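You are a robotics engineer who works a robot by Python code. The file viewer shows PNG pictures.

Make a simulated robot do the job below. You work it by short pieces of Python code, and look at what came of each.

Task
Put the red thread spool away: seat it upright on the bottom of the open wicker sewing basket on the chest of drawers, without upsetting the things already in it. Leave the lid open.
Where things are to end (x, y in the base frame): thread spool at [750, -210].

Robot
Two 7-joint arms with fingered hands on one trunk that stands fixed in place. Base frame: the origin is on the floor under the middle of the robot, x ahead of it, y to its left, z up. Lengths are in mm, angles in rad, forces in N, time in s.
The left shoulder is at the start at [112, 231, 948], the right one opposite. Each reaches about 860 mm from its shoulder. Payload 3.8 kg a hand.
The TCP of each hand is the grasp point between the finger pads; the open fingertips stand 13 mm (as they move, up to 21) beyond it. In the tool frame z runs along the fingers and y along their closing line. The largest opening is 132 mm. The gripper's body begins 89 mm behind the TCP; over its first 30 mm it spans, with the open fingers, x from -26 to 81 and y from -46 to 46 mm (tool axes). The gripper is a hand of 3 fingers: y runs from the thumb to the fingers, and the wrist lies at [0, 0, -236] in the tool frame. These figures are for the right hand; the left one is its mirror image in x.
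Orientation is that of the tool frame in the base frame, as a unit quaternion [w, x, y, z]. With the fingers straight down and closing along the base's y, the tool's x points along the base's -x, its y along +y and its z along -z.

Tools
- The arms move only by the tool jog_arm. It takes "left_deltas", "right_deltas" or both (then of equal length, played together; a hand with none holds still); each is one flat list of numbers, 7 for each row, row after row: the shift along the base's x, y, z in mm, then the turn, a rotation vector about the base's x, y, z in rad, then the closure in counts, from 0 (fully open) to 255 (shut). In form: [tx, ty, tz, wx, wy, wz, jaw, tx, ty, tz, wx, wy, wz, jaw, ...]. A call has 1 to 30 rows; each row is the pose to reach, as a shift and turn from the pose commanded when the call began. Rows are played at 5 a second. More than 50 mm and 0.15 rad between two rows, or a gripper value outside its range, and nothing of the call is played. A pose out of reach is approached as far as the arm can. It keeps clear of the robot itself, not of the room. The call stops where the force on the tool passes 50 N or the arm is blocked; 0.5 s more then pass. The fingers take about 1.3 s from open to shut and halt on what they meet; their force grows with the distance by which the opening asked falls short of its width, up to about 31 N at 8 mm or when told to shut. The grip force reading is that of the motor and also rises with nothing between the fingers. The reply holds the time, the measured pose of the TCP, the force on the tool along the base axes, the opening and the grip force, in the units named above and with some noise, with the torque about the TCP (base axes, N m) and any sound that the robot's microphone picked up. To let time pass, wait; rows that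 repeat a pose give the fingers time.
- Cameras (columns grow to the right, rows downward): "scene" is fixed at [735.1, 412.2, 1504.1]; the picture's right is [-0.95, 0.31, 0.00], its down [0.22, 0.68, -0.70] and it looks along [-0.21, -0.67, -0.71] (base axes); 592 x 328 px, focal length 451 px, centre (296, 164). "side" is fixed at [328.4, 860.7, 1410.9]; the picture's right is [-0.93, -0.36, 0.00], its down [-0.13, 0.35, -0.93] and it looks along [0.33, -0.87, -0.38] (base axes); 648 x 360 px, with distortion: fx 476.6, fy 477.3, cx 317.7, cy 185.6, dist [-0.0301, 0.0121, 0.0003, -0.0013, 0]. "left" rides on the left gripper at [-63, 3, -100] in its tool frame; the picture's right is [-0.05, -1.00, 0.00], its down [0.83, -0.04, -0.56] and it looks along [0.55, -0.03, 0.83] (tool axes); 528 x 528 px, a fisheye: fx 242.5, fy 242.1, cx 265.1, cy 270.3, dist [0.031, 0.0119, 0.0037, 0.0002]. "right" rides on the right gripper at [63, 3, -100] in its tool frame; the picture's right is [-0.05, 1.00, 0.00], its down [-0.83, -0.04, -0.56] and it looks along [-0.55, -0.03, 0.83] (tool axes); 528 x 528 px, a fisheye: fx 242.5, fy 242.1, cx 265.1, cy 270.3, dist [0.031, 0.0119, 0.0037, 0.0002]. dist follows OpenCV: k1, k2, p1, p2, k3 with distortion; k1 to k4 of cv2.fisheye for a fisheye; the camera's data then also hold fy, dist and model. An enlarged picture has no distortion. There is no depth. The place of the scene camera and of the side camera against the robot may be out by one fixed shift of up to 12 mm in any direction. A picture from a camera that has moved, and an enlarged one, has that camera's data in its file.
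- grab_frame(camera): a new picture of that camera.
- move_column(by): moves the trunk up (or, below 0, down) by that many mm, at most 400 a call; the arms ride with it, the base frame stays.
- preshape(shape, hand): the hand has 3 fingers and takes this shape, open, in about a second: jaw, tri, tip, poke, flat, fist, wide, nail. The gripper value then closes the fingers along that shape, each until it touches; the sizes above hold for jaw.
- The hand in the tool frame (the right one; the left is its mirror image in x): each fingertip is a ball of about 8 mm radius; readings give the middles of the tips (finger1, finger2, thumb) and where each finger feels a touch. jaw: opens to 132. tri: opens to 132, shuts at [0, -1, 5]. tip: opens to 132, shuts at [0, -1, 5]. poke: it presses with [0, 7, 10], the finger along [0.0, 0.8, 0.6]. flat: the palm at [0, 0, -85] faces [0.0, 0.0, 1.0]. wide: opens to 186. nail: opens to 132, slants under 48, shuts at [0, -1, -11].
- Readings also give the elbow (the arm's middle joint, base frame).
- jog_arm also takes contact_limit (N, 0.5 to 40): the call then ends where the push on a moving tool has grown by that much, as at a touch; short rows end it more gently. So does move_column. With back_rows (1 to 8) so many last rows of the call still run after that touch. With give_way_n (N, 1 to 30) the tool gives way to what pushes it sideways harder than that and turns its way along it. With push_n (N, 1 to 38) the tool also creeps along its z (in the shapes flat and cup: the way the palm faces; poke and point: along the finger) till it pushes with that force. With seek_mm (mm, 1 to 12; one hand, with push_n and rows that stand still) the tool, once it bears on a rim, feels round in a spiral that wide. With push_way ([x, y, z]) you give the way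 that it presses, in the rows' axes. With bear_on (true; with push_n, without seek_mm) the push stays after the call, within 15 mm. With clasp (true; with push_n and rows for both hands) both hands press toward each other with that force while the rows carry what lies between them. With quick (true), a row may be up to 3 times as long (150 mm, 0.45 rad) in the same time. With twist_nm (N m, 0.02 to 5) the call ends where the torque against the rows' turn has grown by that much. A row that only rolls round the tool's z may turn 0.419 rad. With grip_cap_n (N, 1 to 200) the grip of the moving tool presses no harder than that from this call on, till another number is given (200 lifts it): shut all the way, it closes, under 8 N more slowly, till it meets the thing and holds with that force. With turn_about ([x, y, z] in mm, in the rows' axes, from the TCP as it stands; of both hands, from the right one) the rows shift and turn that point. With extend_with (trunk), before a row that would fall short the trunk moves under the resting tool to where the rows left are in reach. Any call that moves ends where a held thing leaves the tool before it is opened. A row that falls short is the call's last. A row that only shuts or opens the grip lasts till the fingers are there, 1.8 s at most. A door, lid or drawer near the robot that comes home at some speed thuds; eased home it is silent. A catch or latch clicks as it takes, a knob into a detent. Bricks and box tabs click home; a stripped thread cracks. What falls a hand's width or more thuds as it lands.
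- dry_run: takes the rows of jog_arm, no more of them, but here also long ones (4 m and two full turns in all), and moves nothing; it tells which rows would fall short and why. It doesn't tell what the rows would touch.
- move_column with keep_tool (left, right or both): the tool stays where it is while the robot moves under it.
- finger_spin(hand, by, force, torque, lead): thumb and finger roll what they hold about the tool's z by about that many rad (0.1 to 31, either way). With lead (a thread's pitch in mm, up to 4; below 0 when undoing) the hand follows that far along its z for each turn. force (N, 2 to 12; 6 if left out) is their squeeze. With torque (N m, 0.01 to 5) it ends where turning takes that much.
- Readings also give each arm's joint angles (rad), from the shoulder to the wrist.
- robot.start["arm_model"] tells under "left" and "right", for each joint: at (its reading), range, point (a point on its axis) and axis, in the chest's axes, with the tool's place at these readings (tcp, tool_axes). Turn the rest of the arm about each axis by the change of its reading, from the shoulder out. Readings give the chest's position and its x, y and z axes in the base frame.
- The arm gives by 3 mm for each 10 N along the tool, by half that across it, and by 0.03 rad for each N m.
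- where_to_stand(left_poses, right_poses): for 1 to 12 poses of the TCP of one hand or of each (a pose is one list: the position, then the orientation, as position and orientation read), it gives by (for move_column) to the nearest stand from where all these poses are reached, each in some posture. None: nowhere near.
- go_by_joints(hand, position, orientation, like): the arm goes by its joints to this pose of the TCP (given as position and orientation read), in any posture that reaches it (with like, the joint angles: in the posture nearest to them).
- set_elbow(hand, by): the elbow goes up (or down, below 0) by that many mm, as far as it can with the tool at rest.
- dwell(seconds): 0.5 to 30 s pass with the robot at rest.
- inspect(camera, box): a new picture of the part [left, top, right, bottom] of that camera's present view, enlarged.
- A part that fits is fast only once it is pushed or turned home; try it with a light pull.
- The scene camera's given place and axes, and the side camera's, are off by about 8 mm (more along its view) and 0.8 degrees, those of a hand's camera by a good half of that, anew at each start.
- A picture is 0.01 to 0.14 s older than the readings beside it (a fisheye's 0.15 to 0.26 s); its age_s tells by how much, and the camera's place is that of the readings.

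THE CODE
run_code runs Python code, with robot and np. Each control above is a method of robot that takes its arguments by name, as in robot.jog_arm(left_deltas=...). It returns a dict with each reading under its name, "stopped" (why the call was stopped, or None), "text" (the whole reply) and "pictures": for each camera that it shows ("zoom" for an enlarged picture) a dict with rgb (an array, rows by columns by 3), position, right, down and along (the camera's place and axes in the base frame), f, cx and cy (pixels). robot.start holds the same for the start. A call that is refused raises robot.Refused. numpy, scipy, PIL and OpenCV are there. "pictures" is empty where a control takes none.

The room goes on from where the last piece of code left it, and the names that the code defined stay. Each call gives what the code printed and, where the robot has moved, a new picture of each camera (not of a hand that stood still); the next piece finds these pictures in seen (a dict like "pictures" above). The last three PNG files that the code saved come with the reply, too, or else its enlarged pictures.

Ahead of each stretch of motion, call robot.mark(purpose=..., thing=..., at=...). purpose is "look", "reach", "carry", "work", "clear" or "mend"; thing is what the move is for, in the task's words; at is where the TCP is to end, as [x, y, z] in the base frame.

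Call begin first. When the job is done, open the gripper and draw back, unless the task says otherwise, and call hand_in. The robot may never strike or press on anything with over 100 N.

Request:
begin()

```text
The code runs in /workdir/runs/start0.
t: 0.0
left_position: [428.0, 98.1, 1064.4]
left_orientation: [0.002, 0.0, 1.0, 0.001]
left_wrist_force: [-0.3, 0.0, 0.2]
left_moment: [-0.03, -0.02, -0.03]
left_width: 131.9
left_grip_force: 0.0
left_shape: jaw
left_fingertips: [[-11.9, 73.5, 4.5], [12.0, 74.0, 4.7], [-0.1, -75.4, 3.5]]
left_joint angles: [2.911, 1.033, -1.353, 1.51, -0.867, 2.011, -0.286]
left_elbow: [335.9, 340.3, 1156.2]
right_position: [582.8, -241.7, 945.2]
right_orientation: [0.0, 0.0, 1.0, 0.0]
right_wrist_force: [0.4, 0.5, -0.7]
right_moment: [0.02, 0.03, 0.0]
right_width: 131.8
right_grip_force: 0.0
right_shape: jaw
right_fingertips: [[12.0, 73.2, 4.3], [-12.0, 74.2, 4.7], [-0.3, -75.5, 3.8]]
right_joint angles: [2.436, 1.192, -1.183, 1.325, 1.803, -2.011, -0.817]
right_elbow: [369.8, -400.9, 1049.5]
trunk travel left (down, up): [-225.0, 257.0]
chest position: [69.0, 0.3, 931.3]
chest axes: [[0.8015, 0.0, -0.598], [0.0, 1.0, 0.0], [0.598, 0.0, 0.8015]]
at 0 s; pictures: scene, right, left, side
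```

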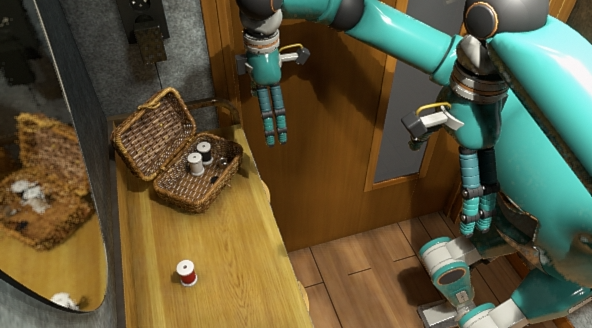

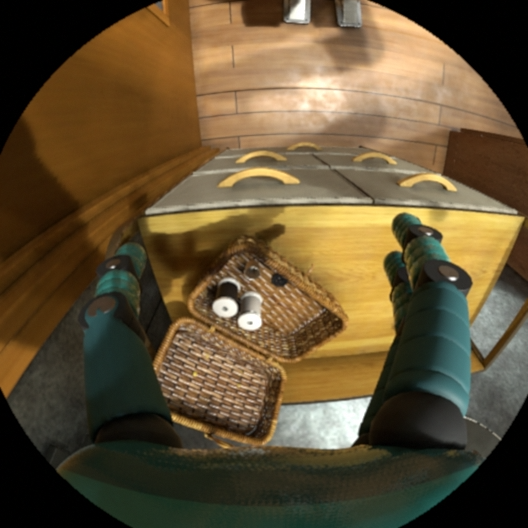

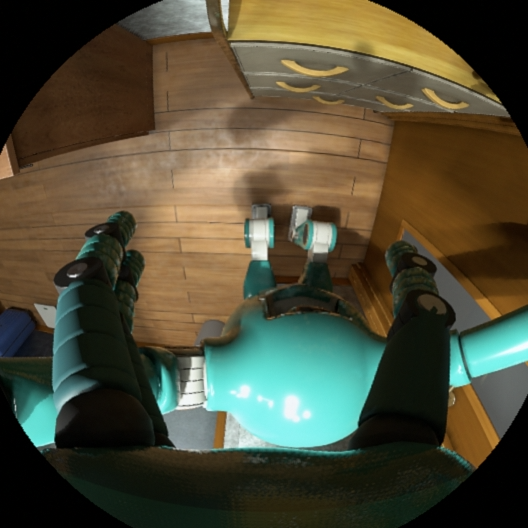

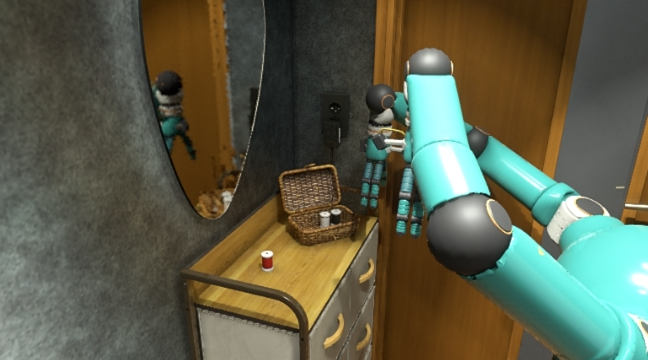

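```python
from PIL import Image
import json
S=robot.start
print(S.keys())
for c,p in S['pictures'].items():
    print(c,{k:(v if k!='rgb' else v.shape) for k,v in p.items()})
print(S['arm_model'])
Z={}
def insp(name,cam,box):
    r=robot.inspect(camera=cam,box=box)
    p=r['pictures']['zoom']; Z[name]=p
    Image.fromarray(p['rgb']).save(name+'.png')
    print(name,{k:(v if k!='rgb' else v.shape) for k,v in p.items()})
    return p
insp('sc_b','scene',[105,80,255,225])
insp('sc_s','scene',[155,243,215,303])
insp('r_b','right',[150,225,360,435])
```

```text
dict_keys(['stopped', 'text', 't', 'left_position', 'left_orientation', 'left_wrist_force', 'left_moment', 'left_width', 'left_grip_force', 'left_shape', 'left_fingertips', 'left_joint angles', 'left_elbow', 'right_position', 'right_orientation', 'right_wrist_force', 'right_moment', 'right_width', 'right_grip_force', 'right_shape', 'right_fingertips', 'right_joint angles', 'right_elbow', 'trunk travel left (down, up)', 'chest position', 'chest axes', 'pictures', 'arm_model'])
scene {'position': array([ 735.1,  412.2, 1504.1]), 'right': array([-0.9517,  0.307 ,  0.    ]), 'down': array([ 0.2193,  0.6799, -0.6998]), 'along': array([-0.2148, -0.666 , -0.7144]), 'f': 450.6, 'cx': 296.0, 'cy': 164.0, 'age_s': 0.038, 'rgb': (328, 592, 3)}
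right {'position': array([ 519.9, -237.7, 1045.5]), 'right': array([0.0527, 0.9986, 0.0013]), 'down': array([ 0.831 , -0.0445,  0.5544]), 'along': array([ 0.5538, -0.0281, -0.8322]), 'f': 242.5, 'cx': 265.1, 'cy': 270.3, 'fy': 242.1, 'dist': array([0.031 , 0.0119, 0.0037, 0.0002]), 'model': 'fisheye', 'age_s': 0.181, 'rgb': (528, 528, 3)}
left {'position': array([ 490.8,  101.3, 1164.6]), 'right': array([ 0.0506, -0.9988,  0.0023]), 'down': array([-0.8323, -0.041 ,  0.5529]), 'along': array([-0.552 , -0.0299, -0.8333]), 'f': 242.5, 'cx': 265.1, 'cy': 270.3, 'fy': 242.1, 'dist': array([0.031 , 0.0119, 0.0037, 0.0002]), 'model': 'fisheye', 'age_s': 0.194, 'rgb': (528, 528, 3)}
side {'position': array([ 328.4,  860.7, 1410.9]), 'right': array([-0.9344, -0.3563,  0.    ]), 'down': array([-0.1339,  0.3513, -0.9266]), 'along': array([ 0.3301, -0.8658, -0.376 ]), 'f': 476.6, 'cx': 317.7, 'cy': 185.6, 'fy': 477.3, 'dist': array([-0.0301,  0.0121,  0.0003, -0.0013,  0.    ]), 'model': 'radial', 'age_s': 0.038, 'rgb': (360, 648, 3)}
{'left': {'at': [2.91156, 1.03306, -1.3535, 1.51058, -0.86725, 2.00992, -0.28588], 'range': [[-1.15192, 2.96706], [-0.40143, 2.56563], [-2.56563, 2.56563], [0.03491, 2.51327], [-2.86234, 2.86234], [-2.00713, 2.00713], [-3.00197, 3.00197]], 'point': [[20.0, 173.9, 0.0], [24.7, 231.0, 38.5], [41.0, 272.2, 124.4], [77.5, 341.7, 338.1], [77.8, 273.1, 410.5], [67.5, 97.4, 510.3], [100.5, 97.4, 466.3]], 'axis': [[0.0, -0.9553, -0.2955], [-0.9737, -0.0674, 0.2178], [-0.1694, -0.4255, -0.889], [0.9837, -0.1288, -0.1259], [0.0506, 0.8685, -0.4931], [0.7682, 0.2817, 0.575], [-0.5992, -0.0001, 0.8006]], 'slides': [False, False, False, False, False, False, False], 'tcp': [209.2, 97.4, 321.1], 'tool_axes': [[-0.8006, 0.0003, -0.5992], [0.0002, 1.0, 0.0002], [0.5992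, 0.0001, -0.8006]]}, 'right': {'at': [2.43578, 1.19171, -1.18421, 1.32418, 1.80345, -2.0101, -0.81734], 'range': [[-1.15192, 2.96706], [-0.40143, 2.56563], [-2.56563, 2.56563], [0.03491, 2.51327], [-2.86234, 2.86234], [-2.00713, 2.00713], [-3.00197, 3.00197]], 'point': [[20.0, -173.9, 0.0], [33.2, -232.3, 34.3], [72.6, -290.5, 100.7], [169.9, -403.1, 273.0], [206.4, -367.1, 358.5], [262.0, -241.8, 507.4], [294.9, -241.8, 463.4]], 'axis': [[0.0, -0.9553, 0.2955], [0.7611, -0.1917, -0.6197], [0.4074, -0.6022, 0.6866], [-0.8952, -0.1147, 0.4306], [0.2745, 0.6192, 0.7357], [0.548, -0.7295, 0.4094], [0.5984, -0.0002, -0.8012]], 'slides': [False, False, False, False, False, False, False], 'tcp': [403.4, -241.8, 318.1], 'tool_axes': [[-0.8012, 0.0001, -0.5984], [0.0002, 1.0, -0.0001], [0.5984, -0.0002, -0.8012]]}}
sc_b {'position': array([ 735.1,  412.2, 1504.1]), 'right': array([-0.9517,  0.307 ,  0.    ]), 'down': array([ 0.2193,  0.6799, -0.6998]), 'along': array([-0.2148, -0.666 , -0.7144]), 'f': 1019.3, 'cx': 558.4, 'cy': 190.0, 'age_s': 0.038, 'rgb': (328, 592, 3)}
sc_s {'position': array([ 735.1,  412.2, 1504.1]), 'right': array([-0.9517,  0.307 ,  0.    ]), 'down': array([ 0.2193,  0.6799, -0.6998]), 'along': array([-0.2148, -0.666 , -0.7144]), 'f': 2463.2, 'cx': 902.8, 'cy': -431.9, 'age_s': 0.038, 'rgb': (328, 592, 3)}
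r_b {'position': array([ 519.9, -237.7, 1045.5]), 'right': array([0.0527, 0.9986, 0.0013]), 'down': array([ 0.831 , -0.0445,  0.5544]), 'along': array([ 0.5538, -0.0281, -0.8322]), 'f': 489.2, 'cx': 292.8, 'cy': 103.6, 'age_s': 0.181, 'rgb': (528, 528, 3)}
at 0 s; pictures: sc_b.png, sc_s.png, r_b.png
```

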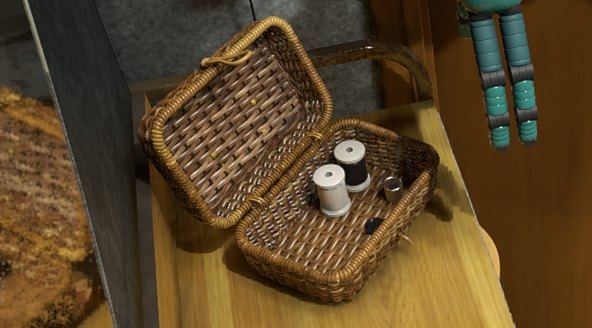

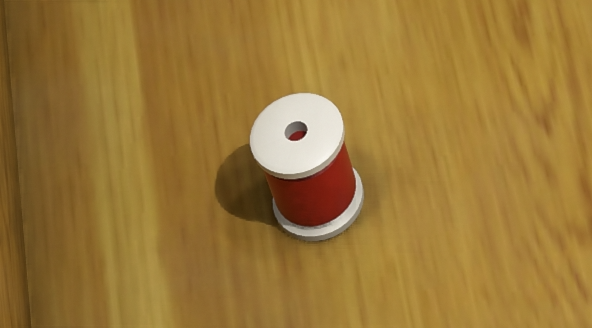

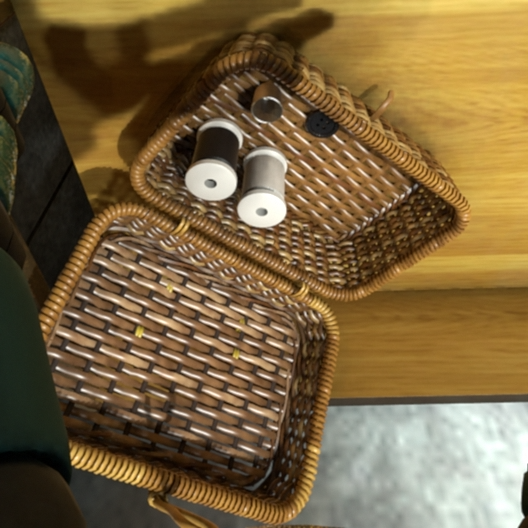

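```python
insp('sd_b','side',[270,160,370,250])
insp('sd_s','side',[237,231,297,291])
insp('sc_b2','scene',[145,125,250,220])
```

```text
sd_b {'position': array([ 328.4,  860.7, 1410.9]), 'right': array([-0.9344, -0.3563,  0.    ]), 'down': array([-0.1339,  0.3513, -0.9266]), 'along': array([ 0.3301, -0.8658, -0.376 ]), 'f': 1903.0, 'cx': 314.6, 'cy': 102.0, 'age_s': 0.038, 'rgb': (359, 648, 3)}
sd_s {'position': array([ 328.4,  860.7, 1410.9]), 'right': array([-0.9344, -0.3563,  0.    ]), 'down': array([-0.1339,  0.3513, -0.9266]), 'along': array([ 0.3301, -0.8658, -0.376 ]), 'f': 2849.2, 'cx': 627.2, 'cy': -271.1, 'age_s': 0.038, 'rgb': (359, 648, 3)}
sc_b2 {'position': array([ 735.1,  412.2, 1504.1]), 'right': array([-0.9517,  0.307 ,  0.    ]), 'down': array([ 0.2193,  0.6799, -0.6998]), 'along': array([-0.2148, -0.666 , -0.7144]), 'f': 1555.7, 'cx': 636.1, 'cy': 134.7, 'age_s': 0.038, 'rgb': (328, 592, 3)}
at 0 s; pictures: sd_b.png, sd_s.png, sc_b2.png
```

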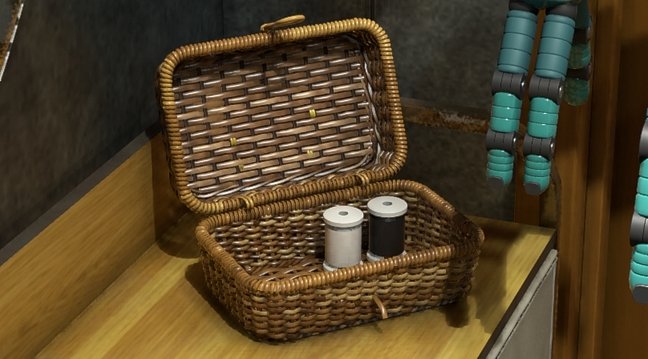

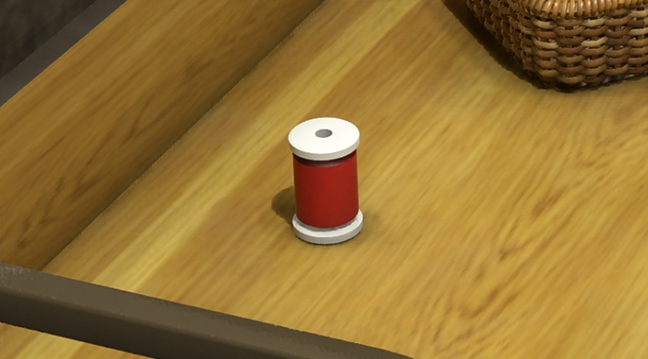

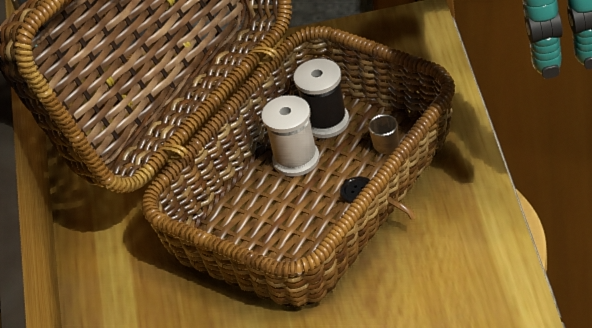

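```python
import cv2
def ray(p,uv):
    u,v=uv
    fy=p.get('fy',p['f'])
    x=(u-p['cx'])/p['f']; y=(v-p['cy'])/fy
    m=p.get('model')
    if m=='fisheye':
        td=np.hypot(x,y); k=p['dist']; t=td
        for _ in range(20): t=td/(1+k[0]*t**2+k[1]*t**4+k[2]*t**6+k[3]*t**8)
        d=np.array([np.sin(t)*x/td,np.sin(t)*y/td,np.cos(t)])
    elif m=='radial':
        K=np.array([[p['f'],0,p['cx']],[0,fy,p['cy']],[0,0,1]])
        q=cv2.undistortPoints(np.array([[[u,v]]],float),K,p['dist'])[0,0]; d=np.array([q[0],q[1],1])
    else: d=np.array([x,y,1])
    w=d[0]*p['right']+d[1]*p['down']+d[2]*p['along']
    return np.array(p['position']),w/np.linalg.norm(w)
def proj(p,X):
    d=np.array(X,float)-p['position']; c=np.array([d@p['right'],d@p['down'],d@p['along']])
    fy=p.get('fy',p['f'])
    if p.get('model')=='fisheye':
        r=np.hypot(c[0],c[1]); t=np.arctan2(r,c[2]); k=p['dist']
        td=t*(1+k[0]*t**2+k[1]*t**4+k[2]*t**6+k[3]*t**8)
        return np.array([p['cx']+p['f']*td*c[0]/r,p['cy']+fy*td*c[1]/r])
    return np.array([p['cx']+p['f']*c[0]/c[2],p['cy']+fy*c[1]/c[2]])
def tri(*obs):
    A=np.zeros((3,3));b=np.zeros(3);R=[]
    for n,uv in obs:
        o,d=ray(Z[n] if isinstance(n,str) else n,uv);M=np.eye(3)-np.outer(d,d);A+=M;b+=M@o;R.append((o,M))
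    X=np.linalg.solve(A,b)
    return X.round(1),[round(float(np.linalg.norm(M@(X-o))),1) for o,M in R]
def onz(n,uv,z):
    o,d=ray(Z[n] if isinstance(n,str) else n,uv); return (o+d*(z-o[2])/d[2]).round(1)
print('red top',tri(('sc_s',(296,131)),('sd_s',(323.5,133))))
print('white top',tri(('sc_b2',(286,111)),('sd_b',(343,213))),tri(('sc_b2',(286,111)),('sd_b',(343,213)),('r_b',(261,212))),tri(('sc_b2',(286,111)),('r_b',(261,212))),tri(('sd_b',(343,213)),('r_b',(261,212))))
print('black top',tri(('sc_b2',(317,73)),('sd_b',(387,203))),tri(('sc_b2',(317,73)),('sd_b',(387,203)),('r_b',(210,183))),tri(('sc_b2',(317,73)),('r_b',(210,183))),tri(('sd_b',(387,203)),('r_b',(210,183))))
print('hinge1',tri(('sc_b2',(176,151)),('sd_b',(247,201)),('r_b',(303,292))))
print('hinge2',tri(('sc_b2',(266,53)),('sd_b',(362,178)),('r_b',(181,227))))
print('button',tri(('sc_b2',(355,189)),('r_b',(320,123))))
print('thimble',tri(('sc_b2',(383,124)),('r_b',(267,108))))
# fingertips of right hand
for t in [[12,73.2,4.3],[-12,74.2,4.7],[0,-75.5,3.8]]:
    X=np.array([582.8-t[0],-241.7+t[1],945.2-t[2]])
    print(X,proj(Z['sc_b'],X),proj(Z['sd_b'],X),proj(Z['sc_b2'],X))
```

```text
red top (array([793.1, -32.1, 833.4]), [6.4, 6.4])
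white top (array([ 736.6, -283.9,  838.7]), [8.0, 8.0]) (array([ 733. , -270.6,  845.3]), [10.5, 7.1, 5.3]) (array([ 728. , -270.3,  852. ]), [6.7, 6.7]) (array([ 736.4, -268.1,  838.8]), [1.8, 1.8])
black top (array([ 713.1, -311. ,  838.8]), [8.1, 8.1]) (array([ 709.7, -297.5,  844.9]), [10.8, 7.1, 5.8]) (array([ 704.8, -296.4,  852.1]), [7.2, 7.2]) (array([ 712.9, -295.5,  838.1]), [2.3, 2.3])
hinge1 (array([ 797.6, -249. ,  853.3]), [10.3, 6.4, 5.0])
hinge2 (array([ 736.6, -317.9,  851.3]), [10.8, 6.5, 5.6])
button (array([ 697.3, -234.1,  812. ]), [7.2, 7.2])
thimble (array([ 672.1, -263.2,  831.2]), [7.5, 7.5])
[ 570.8 -168.5  940.9] [531.30903488 144.59627052] [547.05058814 170.78196679] [594.75259056  65.40285298]
[ 594.8 -167.5  940.5] [503.07603404 152.03569925] [508.06507468 166.24756932] [551.66215654  76.75723273]
[ 582.8 -317.2  941.4] [470.9395443  39.9089253] [585.07392433  82.94268513] [502.61404794 -94.37552724]
at 0 s; pictures: none, as the robot has not moved
```

```python
from scipy.spatial.transform import Rotation as Rot
def q_of(R):
    x,y,z,w=Rot.from_matrix(R).as_quat(); return [w,x,y,z]
def R_of(q): return Rot.from_quat([q[1],q[2],q[3],q[0]]).as_matrix()
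R0=R_of([0,0,1,0])
def Rz(a): return Rot.from_rotvec([0,0,np.radians(a)]).as_matrix()
def Ry(a): return Rot.from_rotvec([0,np.radians(a),0]).as_matrix()
for yaw in (0,-40,45):
  for tilt in (0,15,30):
    R=Rz(yaw)@Ry(-tilt)@R0
    poses=[[793,-28,815]+q_of(R),[793,-28,900]+q_of(R),[750,-210,900]+q_of(R),[750,-210,820]+q_of(R)]
    r=robot.where_to_stand(right_poses=poses)
    print(yaw,tilt,R[:,2].round(2),r['text'])
insp('r_f','right',[350,180,490,320])
insp('r_t','right',[60,215,190,345])
insp('sd_f','side',[350,140,430,240])
```

```text
0 0 [ 0.  0. -1.] by: None
0 15 [ 0.26  0.   -0.97] by: None
0 30 [ 0.5   0.   -0.87] by: None
-40 0 [ 0.  0. -1.] by: None
-40 15 [ 0.2  -0.17 -0.97] by: None
-40 30 [ 0.38 -0.32 -0.87] by: None
45 0 [ 0.  0. -1.] by: None
45 15 [ 0.18  0.18 -0.97] by: None
45 30 [ 0.35  0.35 -0.87] by: None
r_f {'position': array([ 519.9, -237.7, 1045.5]), 'right': array([0.0527, 0.9986, 0.0013]), 'down': array([ 0.831 , -0.0445,  0.5544]), 'along': array([ 0.5538, -0.0281, -0.8322]), 'f': 550.1, 'cx': -200.4, 'cy': 332.9, 'age_s': 0.181, 'rgb': (528, 528, 3)}
r_t {'position': array([ 519.9, -237.7, 1045.5]), 'right': array([0.0527, 0.9986, 0.0013]), 'down': array([ 0.831 , -0.0445,  0.5544]), 'along': array([ 0.5538, -0.0281, -0.8322]), 'f': 660.8, 'cx': 738.7, 'cy': 227.2, 'age_s': 0.181, 'rgb': (528, 528, 3)}
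sd_f {'position': array([ 328.4,  860.7, 1410.9]), 'right': array([-0.9344, -0.3563,  0.    ]), 'down': array([-0.1339,  0.3513, -0.9266]), 'along': array([ 0.3301, -0.8658, -0.376 ]), 'f': 1710.5, 'cx': 63.8, 'cy': 163.8, 'age_s': 0.038, 'rgb': (359, 648, 3)}
at 0 s; pictures: scene, side, r_f.png, r_t.png, sd_f.png
```

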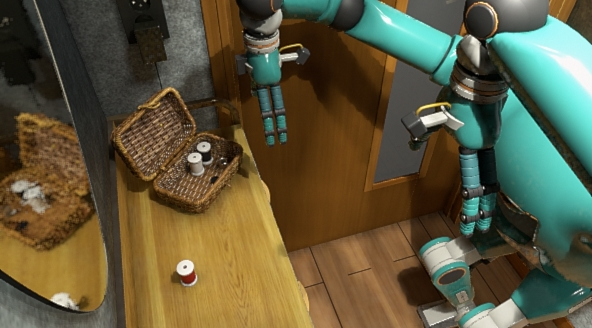

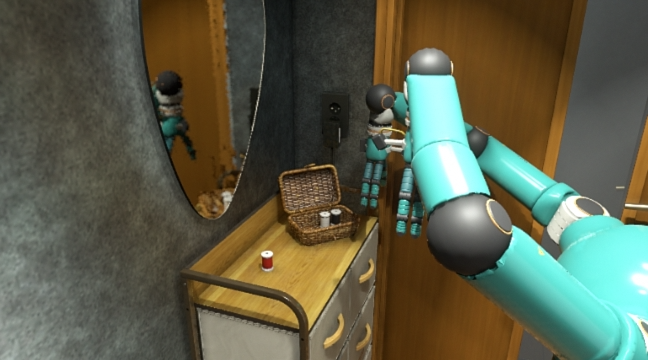

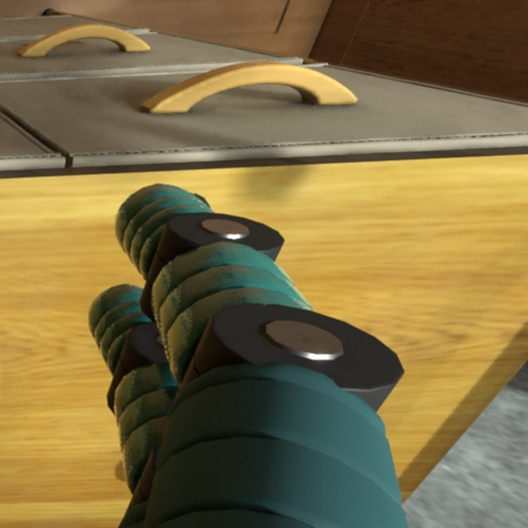

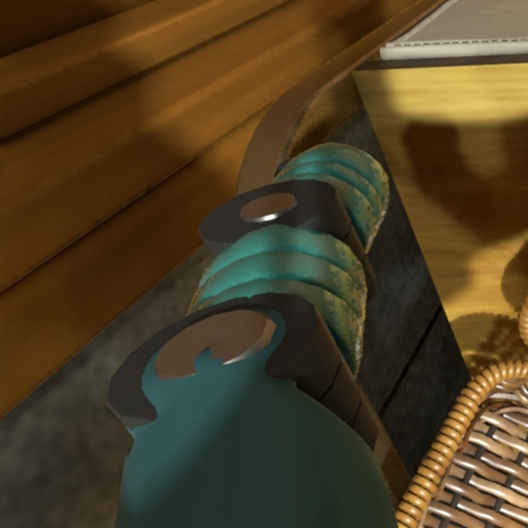

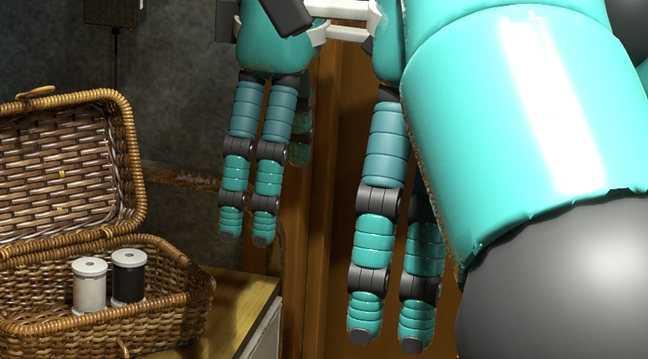

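```python
for name,P in (('spool',[793,-28,815]),('above spool',[793,-28,890]),('tgt',[750,-210,820]),('above tgt',[750,-210,890])):
  for yaw in (0,20):
    out=[]
    for tilt in (0,10,20,30,40,50,60,75):
        R=Rz(yaw)@Ry(-tilt)@R0
        r=robot.where_to_stand(right_poses=[P+q_of(R)])
        out.append((tilt,r['text'][4:]))
    print(name,yaw,out)
print(r.keys())
```

```text
spool 0 [(0, 'None'), (10, 'None'), (20, 'None'), (30, 'None'), (40, '0.0'), (50, '-100.0'), (60, '-100.0'), (75, '0.0')]
spool 20 [(0, 'None'), (10, 'None'), (20, 'None'), (30, 'None'), (40, '-100.0'), (50, '-100.0'), (60, '0.0'), (75, '0.0')]
above spool 0 [(0, 'None'), (10, 'None'), (20, 'None'), (30, 'None'), (40, '0.0'), (50, '0.0'), (60, '0.0'), (75, '0.0')]
above spool 20 [(0, 'None'), (10, 'None'), (20, 'None'), (30, 'None'), (40, '0.0'), (50, '0.0'), (60, '0.0'), (75, '0.0')]
tgt 0 [(0, 'None'), (10, 'None'), (20, '0.0'), (30, '0.0'), (40, '0.0'), (50, '0.0'), (60, '0.0'), (75, '0.0')]
tgt 20 [(0, 'None'), (10, 'None'), (20, '0.0'), (30, '0.0'), (40, '0.0'), (50, '0.0'), (60, '0.0'), (75, '0.0')]
above tgt 0 [(0, 'None'), (10, 'None'), (20, '0.0'), (30, '0.0'), (40, '0.0'), (50, '0.0'), (60, '0.0'), (75, '0.0')]
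above tgt 20 [(0, 'None'), (10, 'None'), (20, '0.0'), (30, '0.0'), (40, '0.0'), (50, '0.0'), (60, '0.0'), (75, '0.0')]
dict_keys(['stopped', 'text', 'by', 'pictures'])
at 0 s; pictures: scene, side
```

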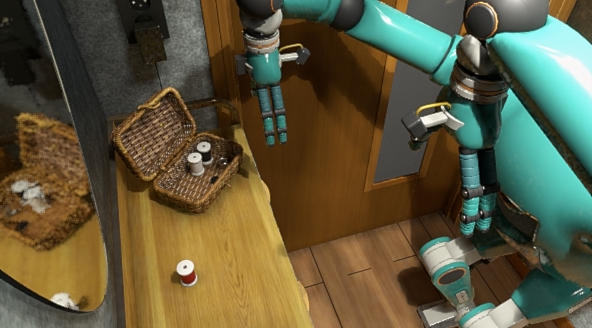

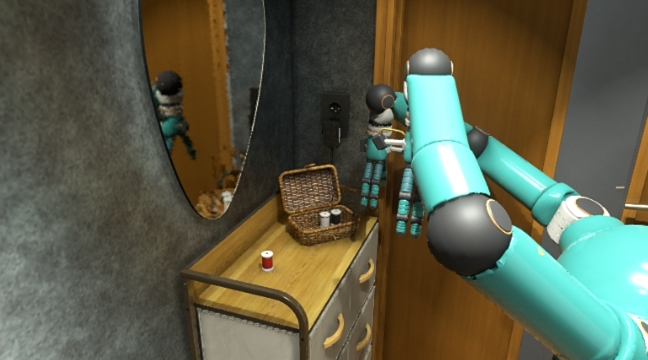

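```python
P0=np.array(S['right_position']); Rr=R_of(S['right_orientation'])
def tool_onx(n,uv,x):
    o,d=ray(Z[n],uv); o=Rr.T@(o-P0); d=Rr.T@d
    return (o+d*(x-o[0])/d[0]).round(1)
print('f1 dist joint',tool_onx('r_f',(225,229),22),'mid',tool_onx('r_f',(304,339),23))
print('th dist joint',tool_onx('r_t',(268,208),10),'mid',tool_onx('r_t',(216,342),11))
for t,n in zip(S['right_fingertips'],('r_f','r_f','r_t')):
    print(t,proj(Z[n],P0+Rr@np.array(t)))
def rows_to(P,R,jaw,P_from=P0,R_from=Rr):
    return list(np.array(P)-P_from)+list(Rot.from_matrix(R@R_from.T).as_rotvec())+[jaw]
for yaw in (0,17,35):
  for tilt in (25,30,33,36,40):
    R=Rz(yaw)@Ry(-tilt)@R0
    r=robot.dry_run(right_deltas=rows_to([760,-40,900],R,120)+rows_to([793,-28,815],R,120)+rows_to([793,-28,890],R,120))
    print(yaw,tilt,r['text'][:400].replace('\n',' | '))
```

```text
f1 dist joint [ 22.   74.3 -12.8] mid [ 23.   61.9 -46.5]
th dist joint [ 10.  -75.3  -9. ] mid [ 11.  -61.3 -42. ]
[12.0, 73.2, 4.3] [147.50118895 241.7520606 ]
[-12.0, 74.2, 4.7] [120.03407371 336.82779932]
[-0.3, -75.5, 3.8] [332.22413681 218.36510484]
0 25 right hand would fall short: row 3 (row 3: the arm is stretched; short by 38.0 mm and 0.0 rad; no clear posture reaches the last pose from here; it does with the tool turned by [0.0, -0.262, 0.0] rad about the base axes; with extend_with the robot looks for a place from which the rows are in reach) | right fingertips at the last pose, as now bent (base frame): [[784.0, 46.0, 880.0], [806.0, 46.0, 89
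0 30 every row is in reach | right fingertips at the last pose, as now bent (base frame): [[785.0, 46.0, 880.0], [806.0, 46.0, 892.0], [795.0, -103.0, 887.0]]
0 33 every row is in reach | right fingertips at the last pose, as now bent (base frame): [[785.0, 46.0, 879.0], [805.0, 46.0, 892.0], [795.0, -103.0, 887.0]]
0 36 every row is in reach | right fingertips at the last pose, as now bent (base frame): [[786.0, 46.0, 879.0], [805.0, 46.0, 893.0], [795.0, -103.0, 887.0]]
0 40 every row is in reach | right fingertips at the last pose, as now bent (base frame): [[787.0, 46.0, 878.0], [805.0, 46.0, 894.0], [795.0, -103.0, 887.0]]
17 25 right hand would fall short: row 3 (row 3: the arm is stretched; short by 19.0 mm and 0.0 rad; no clear posture reaches the last pose from here; it does with the tool turned by [0.07, -0.244, 0.0] rad about the base axes; with extend_with the robot looks for a place from which the rows are in reach) | right fingertips at the last pose, as now bent (base frame): [[763.0, 40.0, 880.0], [783.0, 46.0, 8
17 30 every row is in reach | right fingertips at the last pose, as now bent (base frame): [[763.0, 40.0, 880.0], [783.0, 46.0, 892.0], [816.0, -99.0, 887.0]]
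17 33 every row is in reach | right fingertips at the last pose, as now bent (base frame): [[764.0, 41.0, 879.0], [783.0, 46.0, 892.0], [817.0, -99.0, 887.0]]
17 36 every row is in reach | right fingertips at the last pose, as now bent (base frame): [[765.0, 41.0, 879.0], [783.0, 46.0, 893.0], [817.0, -99.0, 887.0]]
17 40 every row is in reach | right fingertips at the last pose, as now bent (base frame): [[765.0, 41.0, 878.0], [783.0, 46.0, 894.0], [817.0, -99.0, 887.0]]
35 25 right hand would fall short: row 3 (row 3: the arm is stretched; short by 46.0 mm and 0.0 rad; no clear posture reaches the last pose from here; it does with the tool turned by [0.297, -0.436, 0.0] rad about the base axes; with extend_with the robot looks for a place from which the rows are in reach) | right fingertips at the last pose, as now bent (base frame): [[743.0, 27.0, 880.0], [761.0, 40.0, 
35 30 every row is in reach | right fingertips at the last pose, as now bent (base frame): [[744.0, 28.0, 880.0], [761.0, 40.0, 892.0], [837.0, -88.0, 887.0]]
35 33 every row is in reach | right fingertips at the last pose, as now bent (base frame): [[744.0, 28.0, 879.0], [761.0, 40.0, 892.0], [837.0, -88.0, 887.0]]
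35 36 every row is in reach | right fingertips at the last pose, as now bent (base frame): [[745.0, 29.0, 879.0], [761.0, 40.0, 893.0], [838.0, -88.0, 887.0]]
35 40 every row is in reach | right fingertips at the last pose, as now bent (base frame): [[745.0, 29.0, 878.0], [760.0, 40.0, 894.0], [838.0, -88.0, 887.0]]
at 0 s; pictures: scene, side
```

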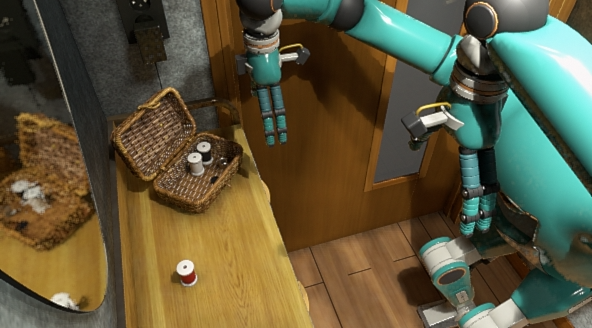

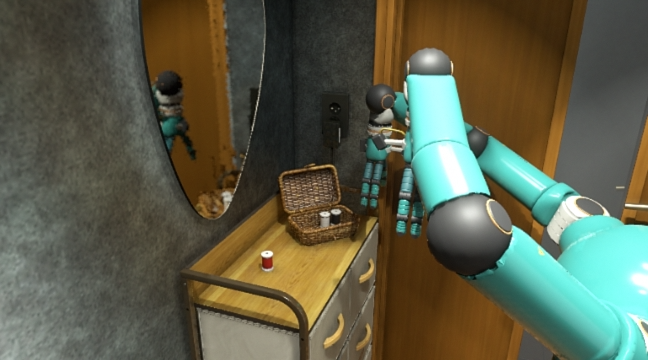

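```python
def insp2(name,cam,box,k=2):
    r=robot.inspect(camera=cam,box=box)
    p=dict(r['pictures']['zoom']); 
    im=cv2.resize(p['rgb'],None,fx=k,fy=k,interpolation=cv2.INTER_CUBIC)
    p['rgb']=im;p['f']*=k;p['cx']=(p['cx']+.5)*k-.5;p['cy']=(p['cy']+.5)*k-.5;p['cam']=cam
    Z[name]=p; Image.fromarray(im).save(name+'.png'); return p
insp2('r2','right',[180,228,355,372]);
insp2('sc2','scene',[110,85,250,220]);
insp2('sd2','side',[272,160,365,248]);
```

```text
at 0 s; pictures: r2.png, sc2.png, sd2.png
```

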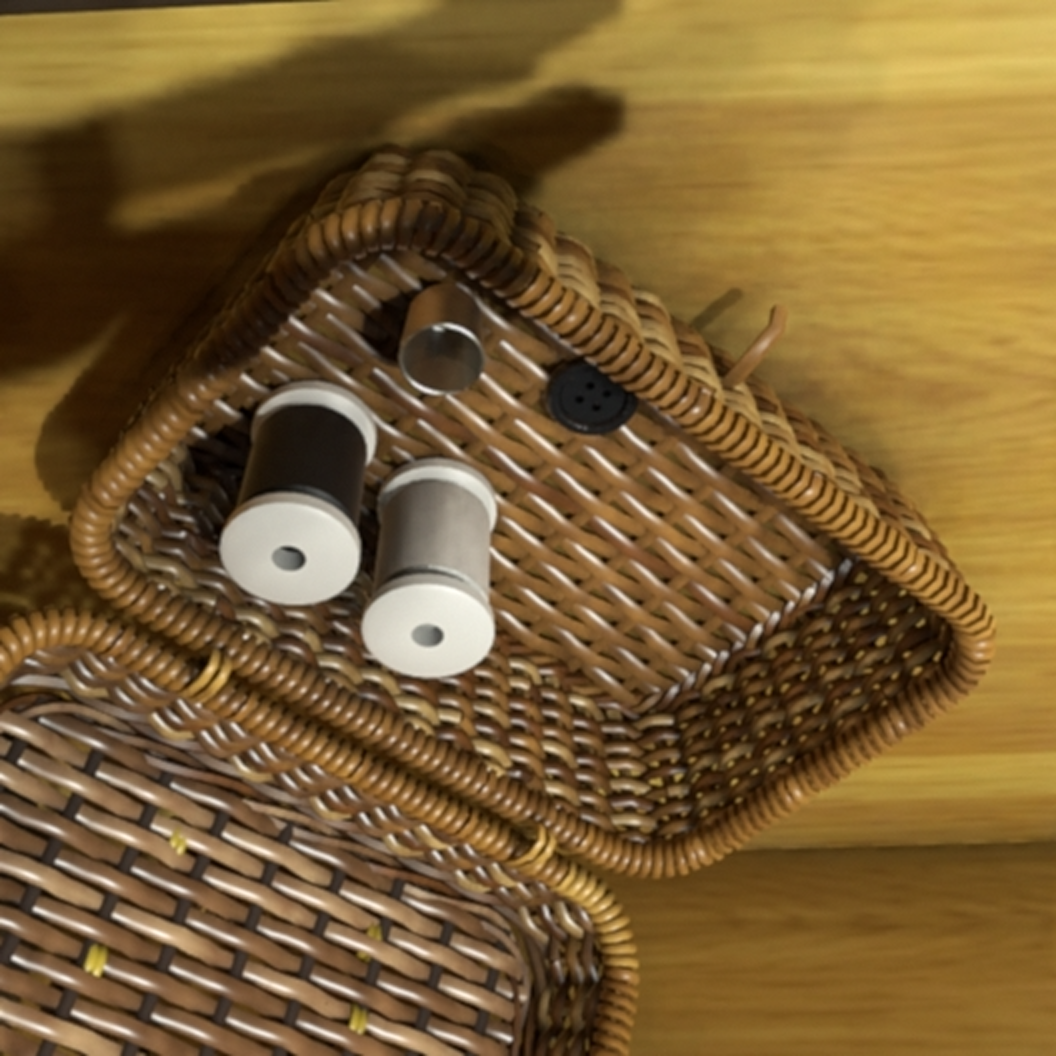

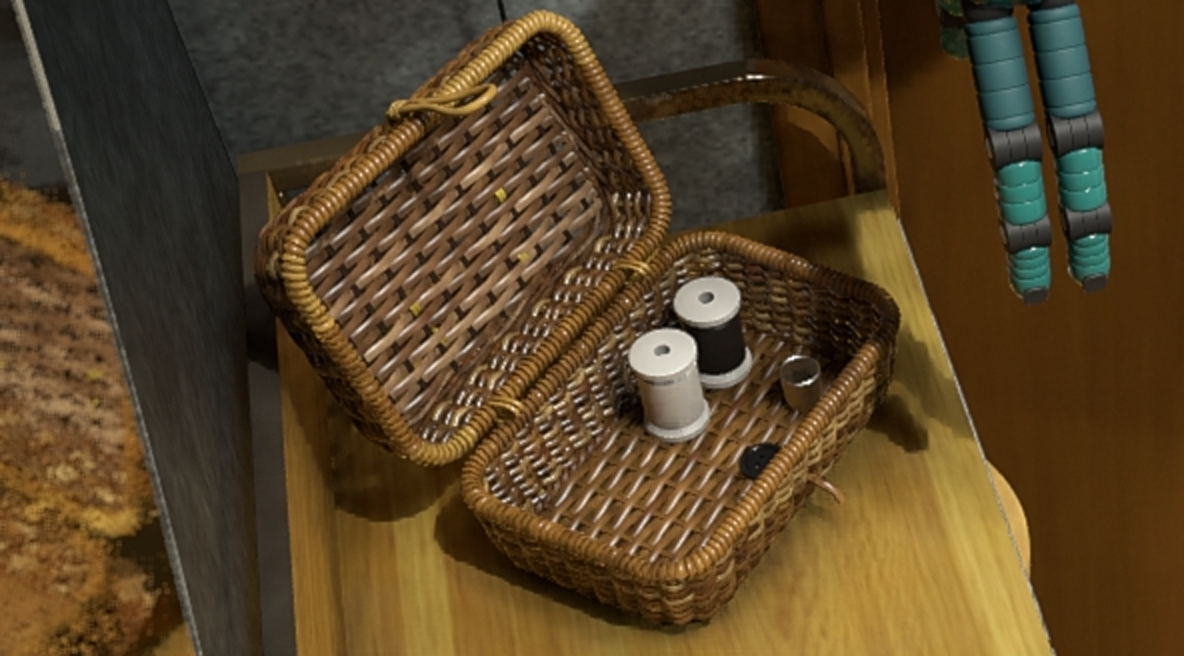

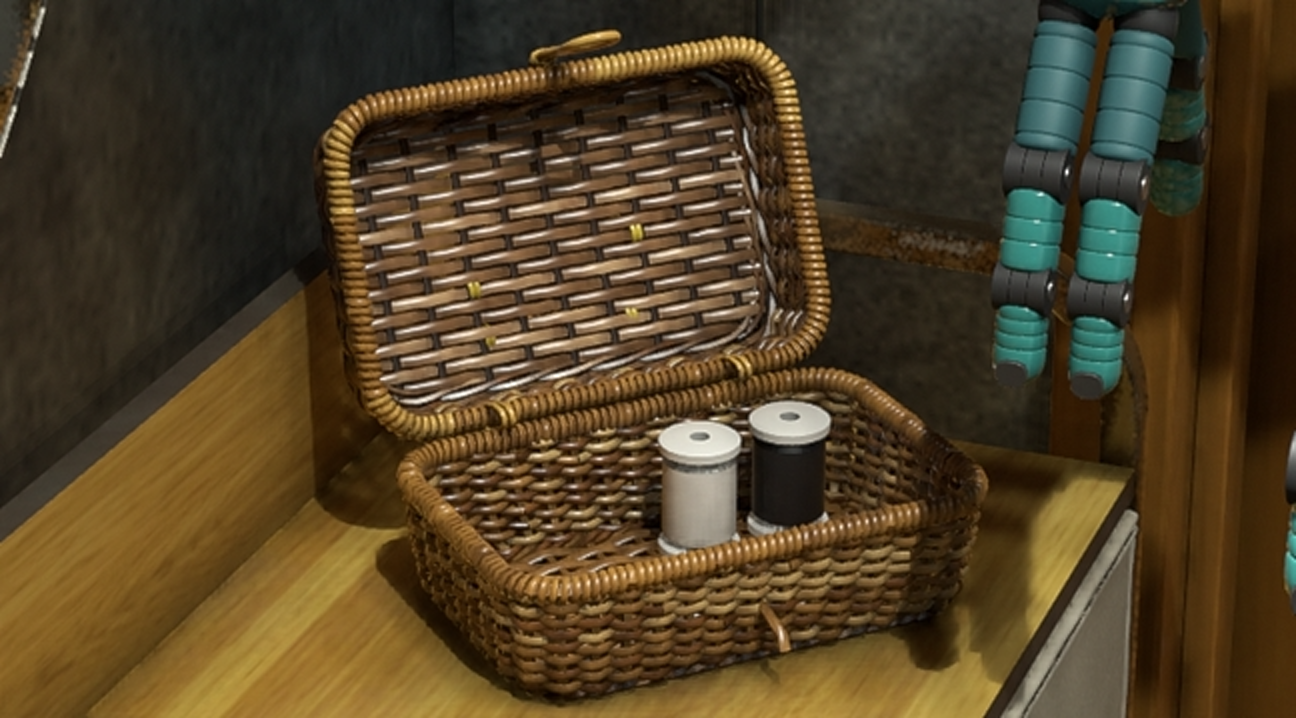

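```python
from scipy.optimize import least_squares
for n in Z:
    Z[n].setdefault('cam',{'sc':'scene','sd':'side'}.get(n[:2],'right'))
    if Z[n]['cam']=='right': Z[n]['Rt']=Rr; Z[n]['Pt']=P0
OBS={
'white':[('r2',(428,634)),('sc2',(662,350)),('sd2',(700,436))],
'black':[('r2',(288,557)),('sc2',(706,297)),('sd2',(790,416))],
'y1':[('r2',(95,960)),('sc2',(501,195)),('sd2',(636,232))],
'y2':[('r2',(178,842)),('sc2',(522,257)),('sd2',(631,311))],
'y3':[('r2',(358,1019)),('sc2',(415,310)),('sd2',(474,290))],
'y4':[('r2',(374,935)),('sd2',(490,342))],
'button':[('r2',(591,396)),('sc2',(760,461))],
'thimble':[('r2',(442,358)),('sc2',(800,370))],
'peg':[('r2',(779,312)),('sc2',(842,499)),('sd2',(785,646))],
'red':[('sc_s',(296,131)),('sd_s',(323.5,133))],
'corner':[('sc2',(888,190)),('sd2',(1134,468))],
}
tips=[P0+Rr@np.array(t) for t in S['right_fingertips']]
FIX=[(tips[0],'r_f',(161,222),4),(tips[1],'r_f',(128,318),4),(tips[2],'r_t',(335,188),4),
     (tips[0],'sc2',(1090,270),3),(tips[1],'sc2',(1031,281),3),(tips[0],'sd2',(1094,373),3),(tips[1],'sd2',(1019,362),3)]
cams=['scene','side','right']
def corr(p,c):
    q=dict(p); t=np.array(c[:3]); w=np.array(c[3:])
    if p['cam']=='right': t=p['Rt']@t; w=p['Rt']@w
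    R=Rot.from_rotvec(w).as_matrix()
    q['position']=p['position']+t
    for k in ('right','down','along'): q[k]=R@p[k]
    return q
def BA(OBS,FIX,verbose=True):
    names=list(OBS)
    X0=np.concatenate([np.zeros(18)]+[tri(*OBS[n])[0] for n in names])
    def res(x):
        C={c:x[6*i:6*i+6] for i,c in enumerate(cams)}; r=[]
        for c,(st,sr) in zip(cams,((8,.01),(8,.01),(3,.005))): r+=list(C[c][:3]/st)+list(C[c][3:]/sr)
        Q={}
        def g(n):
            if n not in Q: Q[n]=corr(Z[n],C[Z[n]['cam']])
            return Q[n]
        for j,n in enumerate(names):
            X=x[18+3*j:21+3*j]
            for im,uv in OBS[n]:
                p=g(im); s=max(1.0,0.4*p['f']/np.linalg.norm(X-p['position']))
                r+=list((proj(p,X)-uv)/s)
        for X,im,uv,s in FIX: r+=list((proj(g(im),X)-uv)/s)
        return np.array(r)
    s=least_squares(res,X0,x_scale='jac')
    C={c:s.x[6*i:6*i+6] for i,c in enumerate(cams)}
    cov=np.linalg.inv(s.jac.T@s.jac); sd=np.sqrt(np.diag(cov))
    PT={n:s.x[18+3*j:21+3*j] for j,n in enumerate(names)}
    if verbose:
        for c in cams: print(c,C[c][:3].round(1),np.degrees(C[c][3:]).round(2))
        for j,n in enumerate(names): print(n,PT[n].round(1),sd[18+3*j:21+3*j].round(1))
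        print('res',s.fun[18:].round(1))
    return C,PT
C,PT=BA(OBS,FIX)
def cz(n): return corr(Z[n],C[Z[n]['cam']])
```

```text
scene [ 3.8 -2.6  0.2] [ 0.71  0.24 -0.28]
side [-1.6 -0.8  2. ] [-0.28  0.13 -0.15]
right [-4.3 -1.4 -1.4] [ 0.24 -0.21 -0.23]
white [ 729.7 -267.6  849.6] [1.1 0.9 1.2]
black [ 706.5 -293.8  849.6] [1.  0.9 1.2]
y1 [ 780.1 -338.9  889.7] [1.5 1.2 1.4]
y2 [ 777.5 -326.7  864.1] [1.4 1.2 1.4]
y3 [ 821.9 -289.7  880.2] [1.5 1.1 1.4]
y4 [ 815.1 -286.8  863.3] [1.6 1.1 1.5]
button [ 700.  -231.1  808.2] [1.  0.8 1.3]
thimble [ 675.  -261.3  826.8] [0.9 0.8 1.3]
peg [ 673.  -192.2  817.7] [0.8 0.7 1.1]
red [786.4 -21.7 843.8] [1.4 1.9 1.9]
corner [ 607.4 -390.8  803.6] [1.1 2.4 2. ]
res [-0.2  0.2  0.1  0.3  0.1 -0.1 -0.1  0.1  0.2  0.2 -0.1 -0.1  0.2 -0.1
 -0.4 -0.   0.4 -0.1 -0.4  0.7  0.6 -0.  -0.2  0.7  0.2  0.  -0.2 -0.4
  0.1  0.4  0.2 -1.  -0.5 -1.1 -0.6  1.   1.   0.7  0.1 -0.2 -0.2 -0.1
  0.5 -0.2 -0.9 -0.7  0.4  0.5 -0.1  0.1  0.2 -0.1 -0.1  0.1  0.1 -0.1
 -0.5 -0.8  0.4 -0.2  0.2  0.4  0.1 -1.2 -0.5  0.5  0.4 -0.3 -1.2  0.1]
at 0 s; pictures: none, as the robot has not moved
```

```python
RIM={'front':[('r2',(560,310)),('r2',(700,408)),('r2',(850,518)),('sc2',(850,380)),('sc2',(790,457)),('sc2',(730,535)),('sd2',(600,585)),('sd2',(750,551)),('sd2',(900,517))],
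'near':[('r2',(930,703)),('r2',(800,787)),('sc2',(520,528)),('sc2',(600,560)),('sd2',(440,510)),('sd2',(480,550))],
'hinge':[('r2',(330,690)),('r2',(500,793)),('sc2',(560,385)),('sc2',(600,335)),('sd2',(560,425)),('sd2',(640,408))],
'far':[('r2',(250,315)),('r2',(150,430)),('sc2',(780,258)),('sc2',(840,285)),('sd2',(880,400)),('sd2',(930,440))]}
def rimres(x):
    cx,cy,a,L,W,z=x; u=np.array([np.cos(a),np.sin(a)]); v=np.array([np.sin(a),-np.cos(a)]); r=[]
    for k,l in RIM.items():
        for n,uv in l:
            o,d=ray(cz(n),uv); X=(o+d*(z-o[2])/d[2])[:2]-[cx,cy]
            r.append({'front':-X@v-W,'hinge':X@v-W,'near':X@u-L,'far':-X@u-L}[k])
    return np.array(r)
s=least_squares(rimres,[720,-240,.85,85,55,855]); print(s.x.round(2),np.degrees(s.x[2]),s.fun.round(1))
BK=s.x
bu=np.array([np.cos(BK[2]),np.sin(BK[2])]); bv=np.array([np.sin(BK[2]),-np.cos(BK[2])])
def inb(X): d=np.array(X[:2])-BK[:2]; return np.array([d@bu,d@bv]).round(1)
for n in ('white','black','button','thimble'): print(n,inb(PT[n]))
print('target',inb([750,-210]))
# floor edges
for uv in ((850,565),(750,640),(660,705),(560,665),(490,625)): print('floor edge',inb(onz(cz('r2'),uv,807)))
# spool size
def overlay(n,circles,name,k=1):
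    p=cz(n); im=p['rgb'].copy()
    if k!=1: im=cv2.resize(im,None,fx=k,fy=k,interpolation=cv2.INTER_CUBIC)
    for c,r in circles:
        for a in np.linspace(0,2*np.pi,40,endpoint=False):
            uv=(proj(p,np.array(c)+[r*np.cos(a),r*np.sin(a),0])+.5)*k-.5
            cv2.circle(im,(int(round(uv[0])),int(round(uv[1]))),1,(0,255,0),-1)
    Image.fromarray(im).save(name)
c=PT['red']
overlay('sd_s',[(c,14.5),(c-[0,0,41],14.5),(c-[0,0,20],13)],'o1.png',2)
overlay('sc_s',[(c,14.5),(c-[0,0,41],14.5)],'o2.png',2)
c=PT['white']
overlay('r2',[(c,14.5),(c-[0,0,41],14.5),([750,-210,807],14.5)],'o3.png')
```

```text
[ 7.2281e+02 -2.4116e+02  8.2000e-01  8.6400e+01  5.5100e+01  8.4657e+02] 46.90258206993366 [-0.9 -0.2 -0.3  0.   0.1  0.5  0.6  0.3 -0.1 -0.8 -1.4  2.5  2.5 -1.3
 -1.4 -1.8  1.  -3.1 -1.   2.2  2.8  0.8  0.7  0.6 -3.   0.8  0.1]
white [-14.6  23.1]
black [-49.6  24.1]
button [ -8.2 -23.5]
thimble [-47.4 -21.2]
target [41.3 -1.4]
floor edge [ 75.1 -26.5]
floor edge [75.4  7.6]
floor edge [74.9 40.3]
floor edge [44.5 46.1]
floor edge [21.2 46.7]
at 0 s; pictures: o1.png, o2.png, o3.png
```

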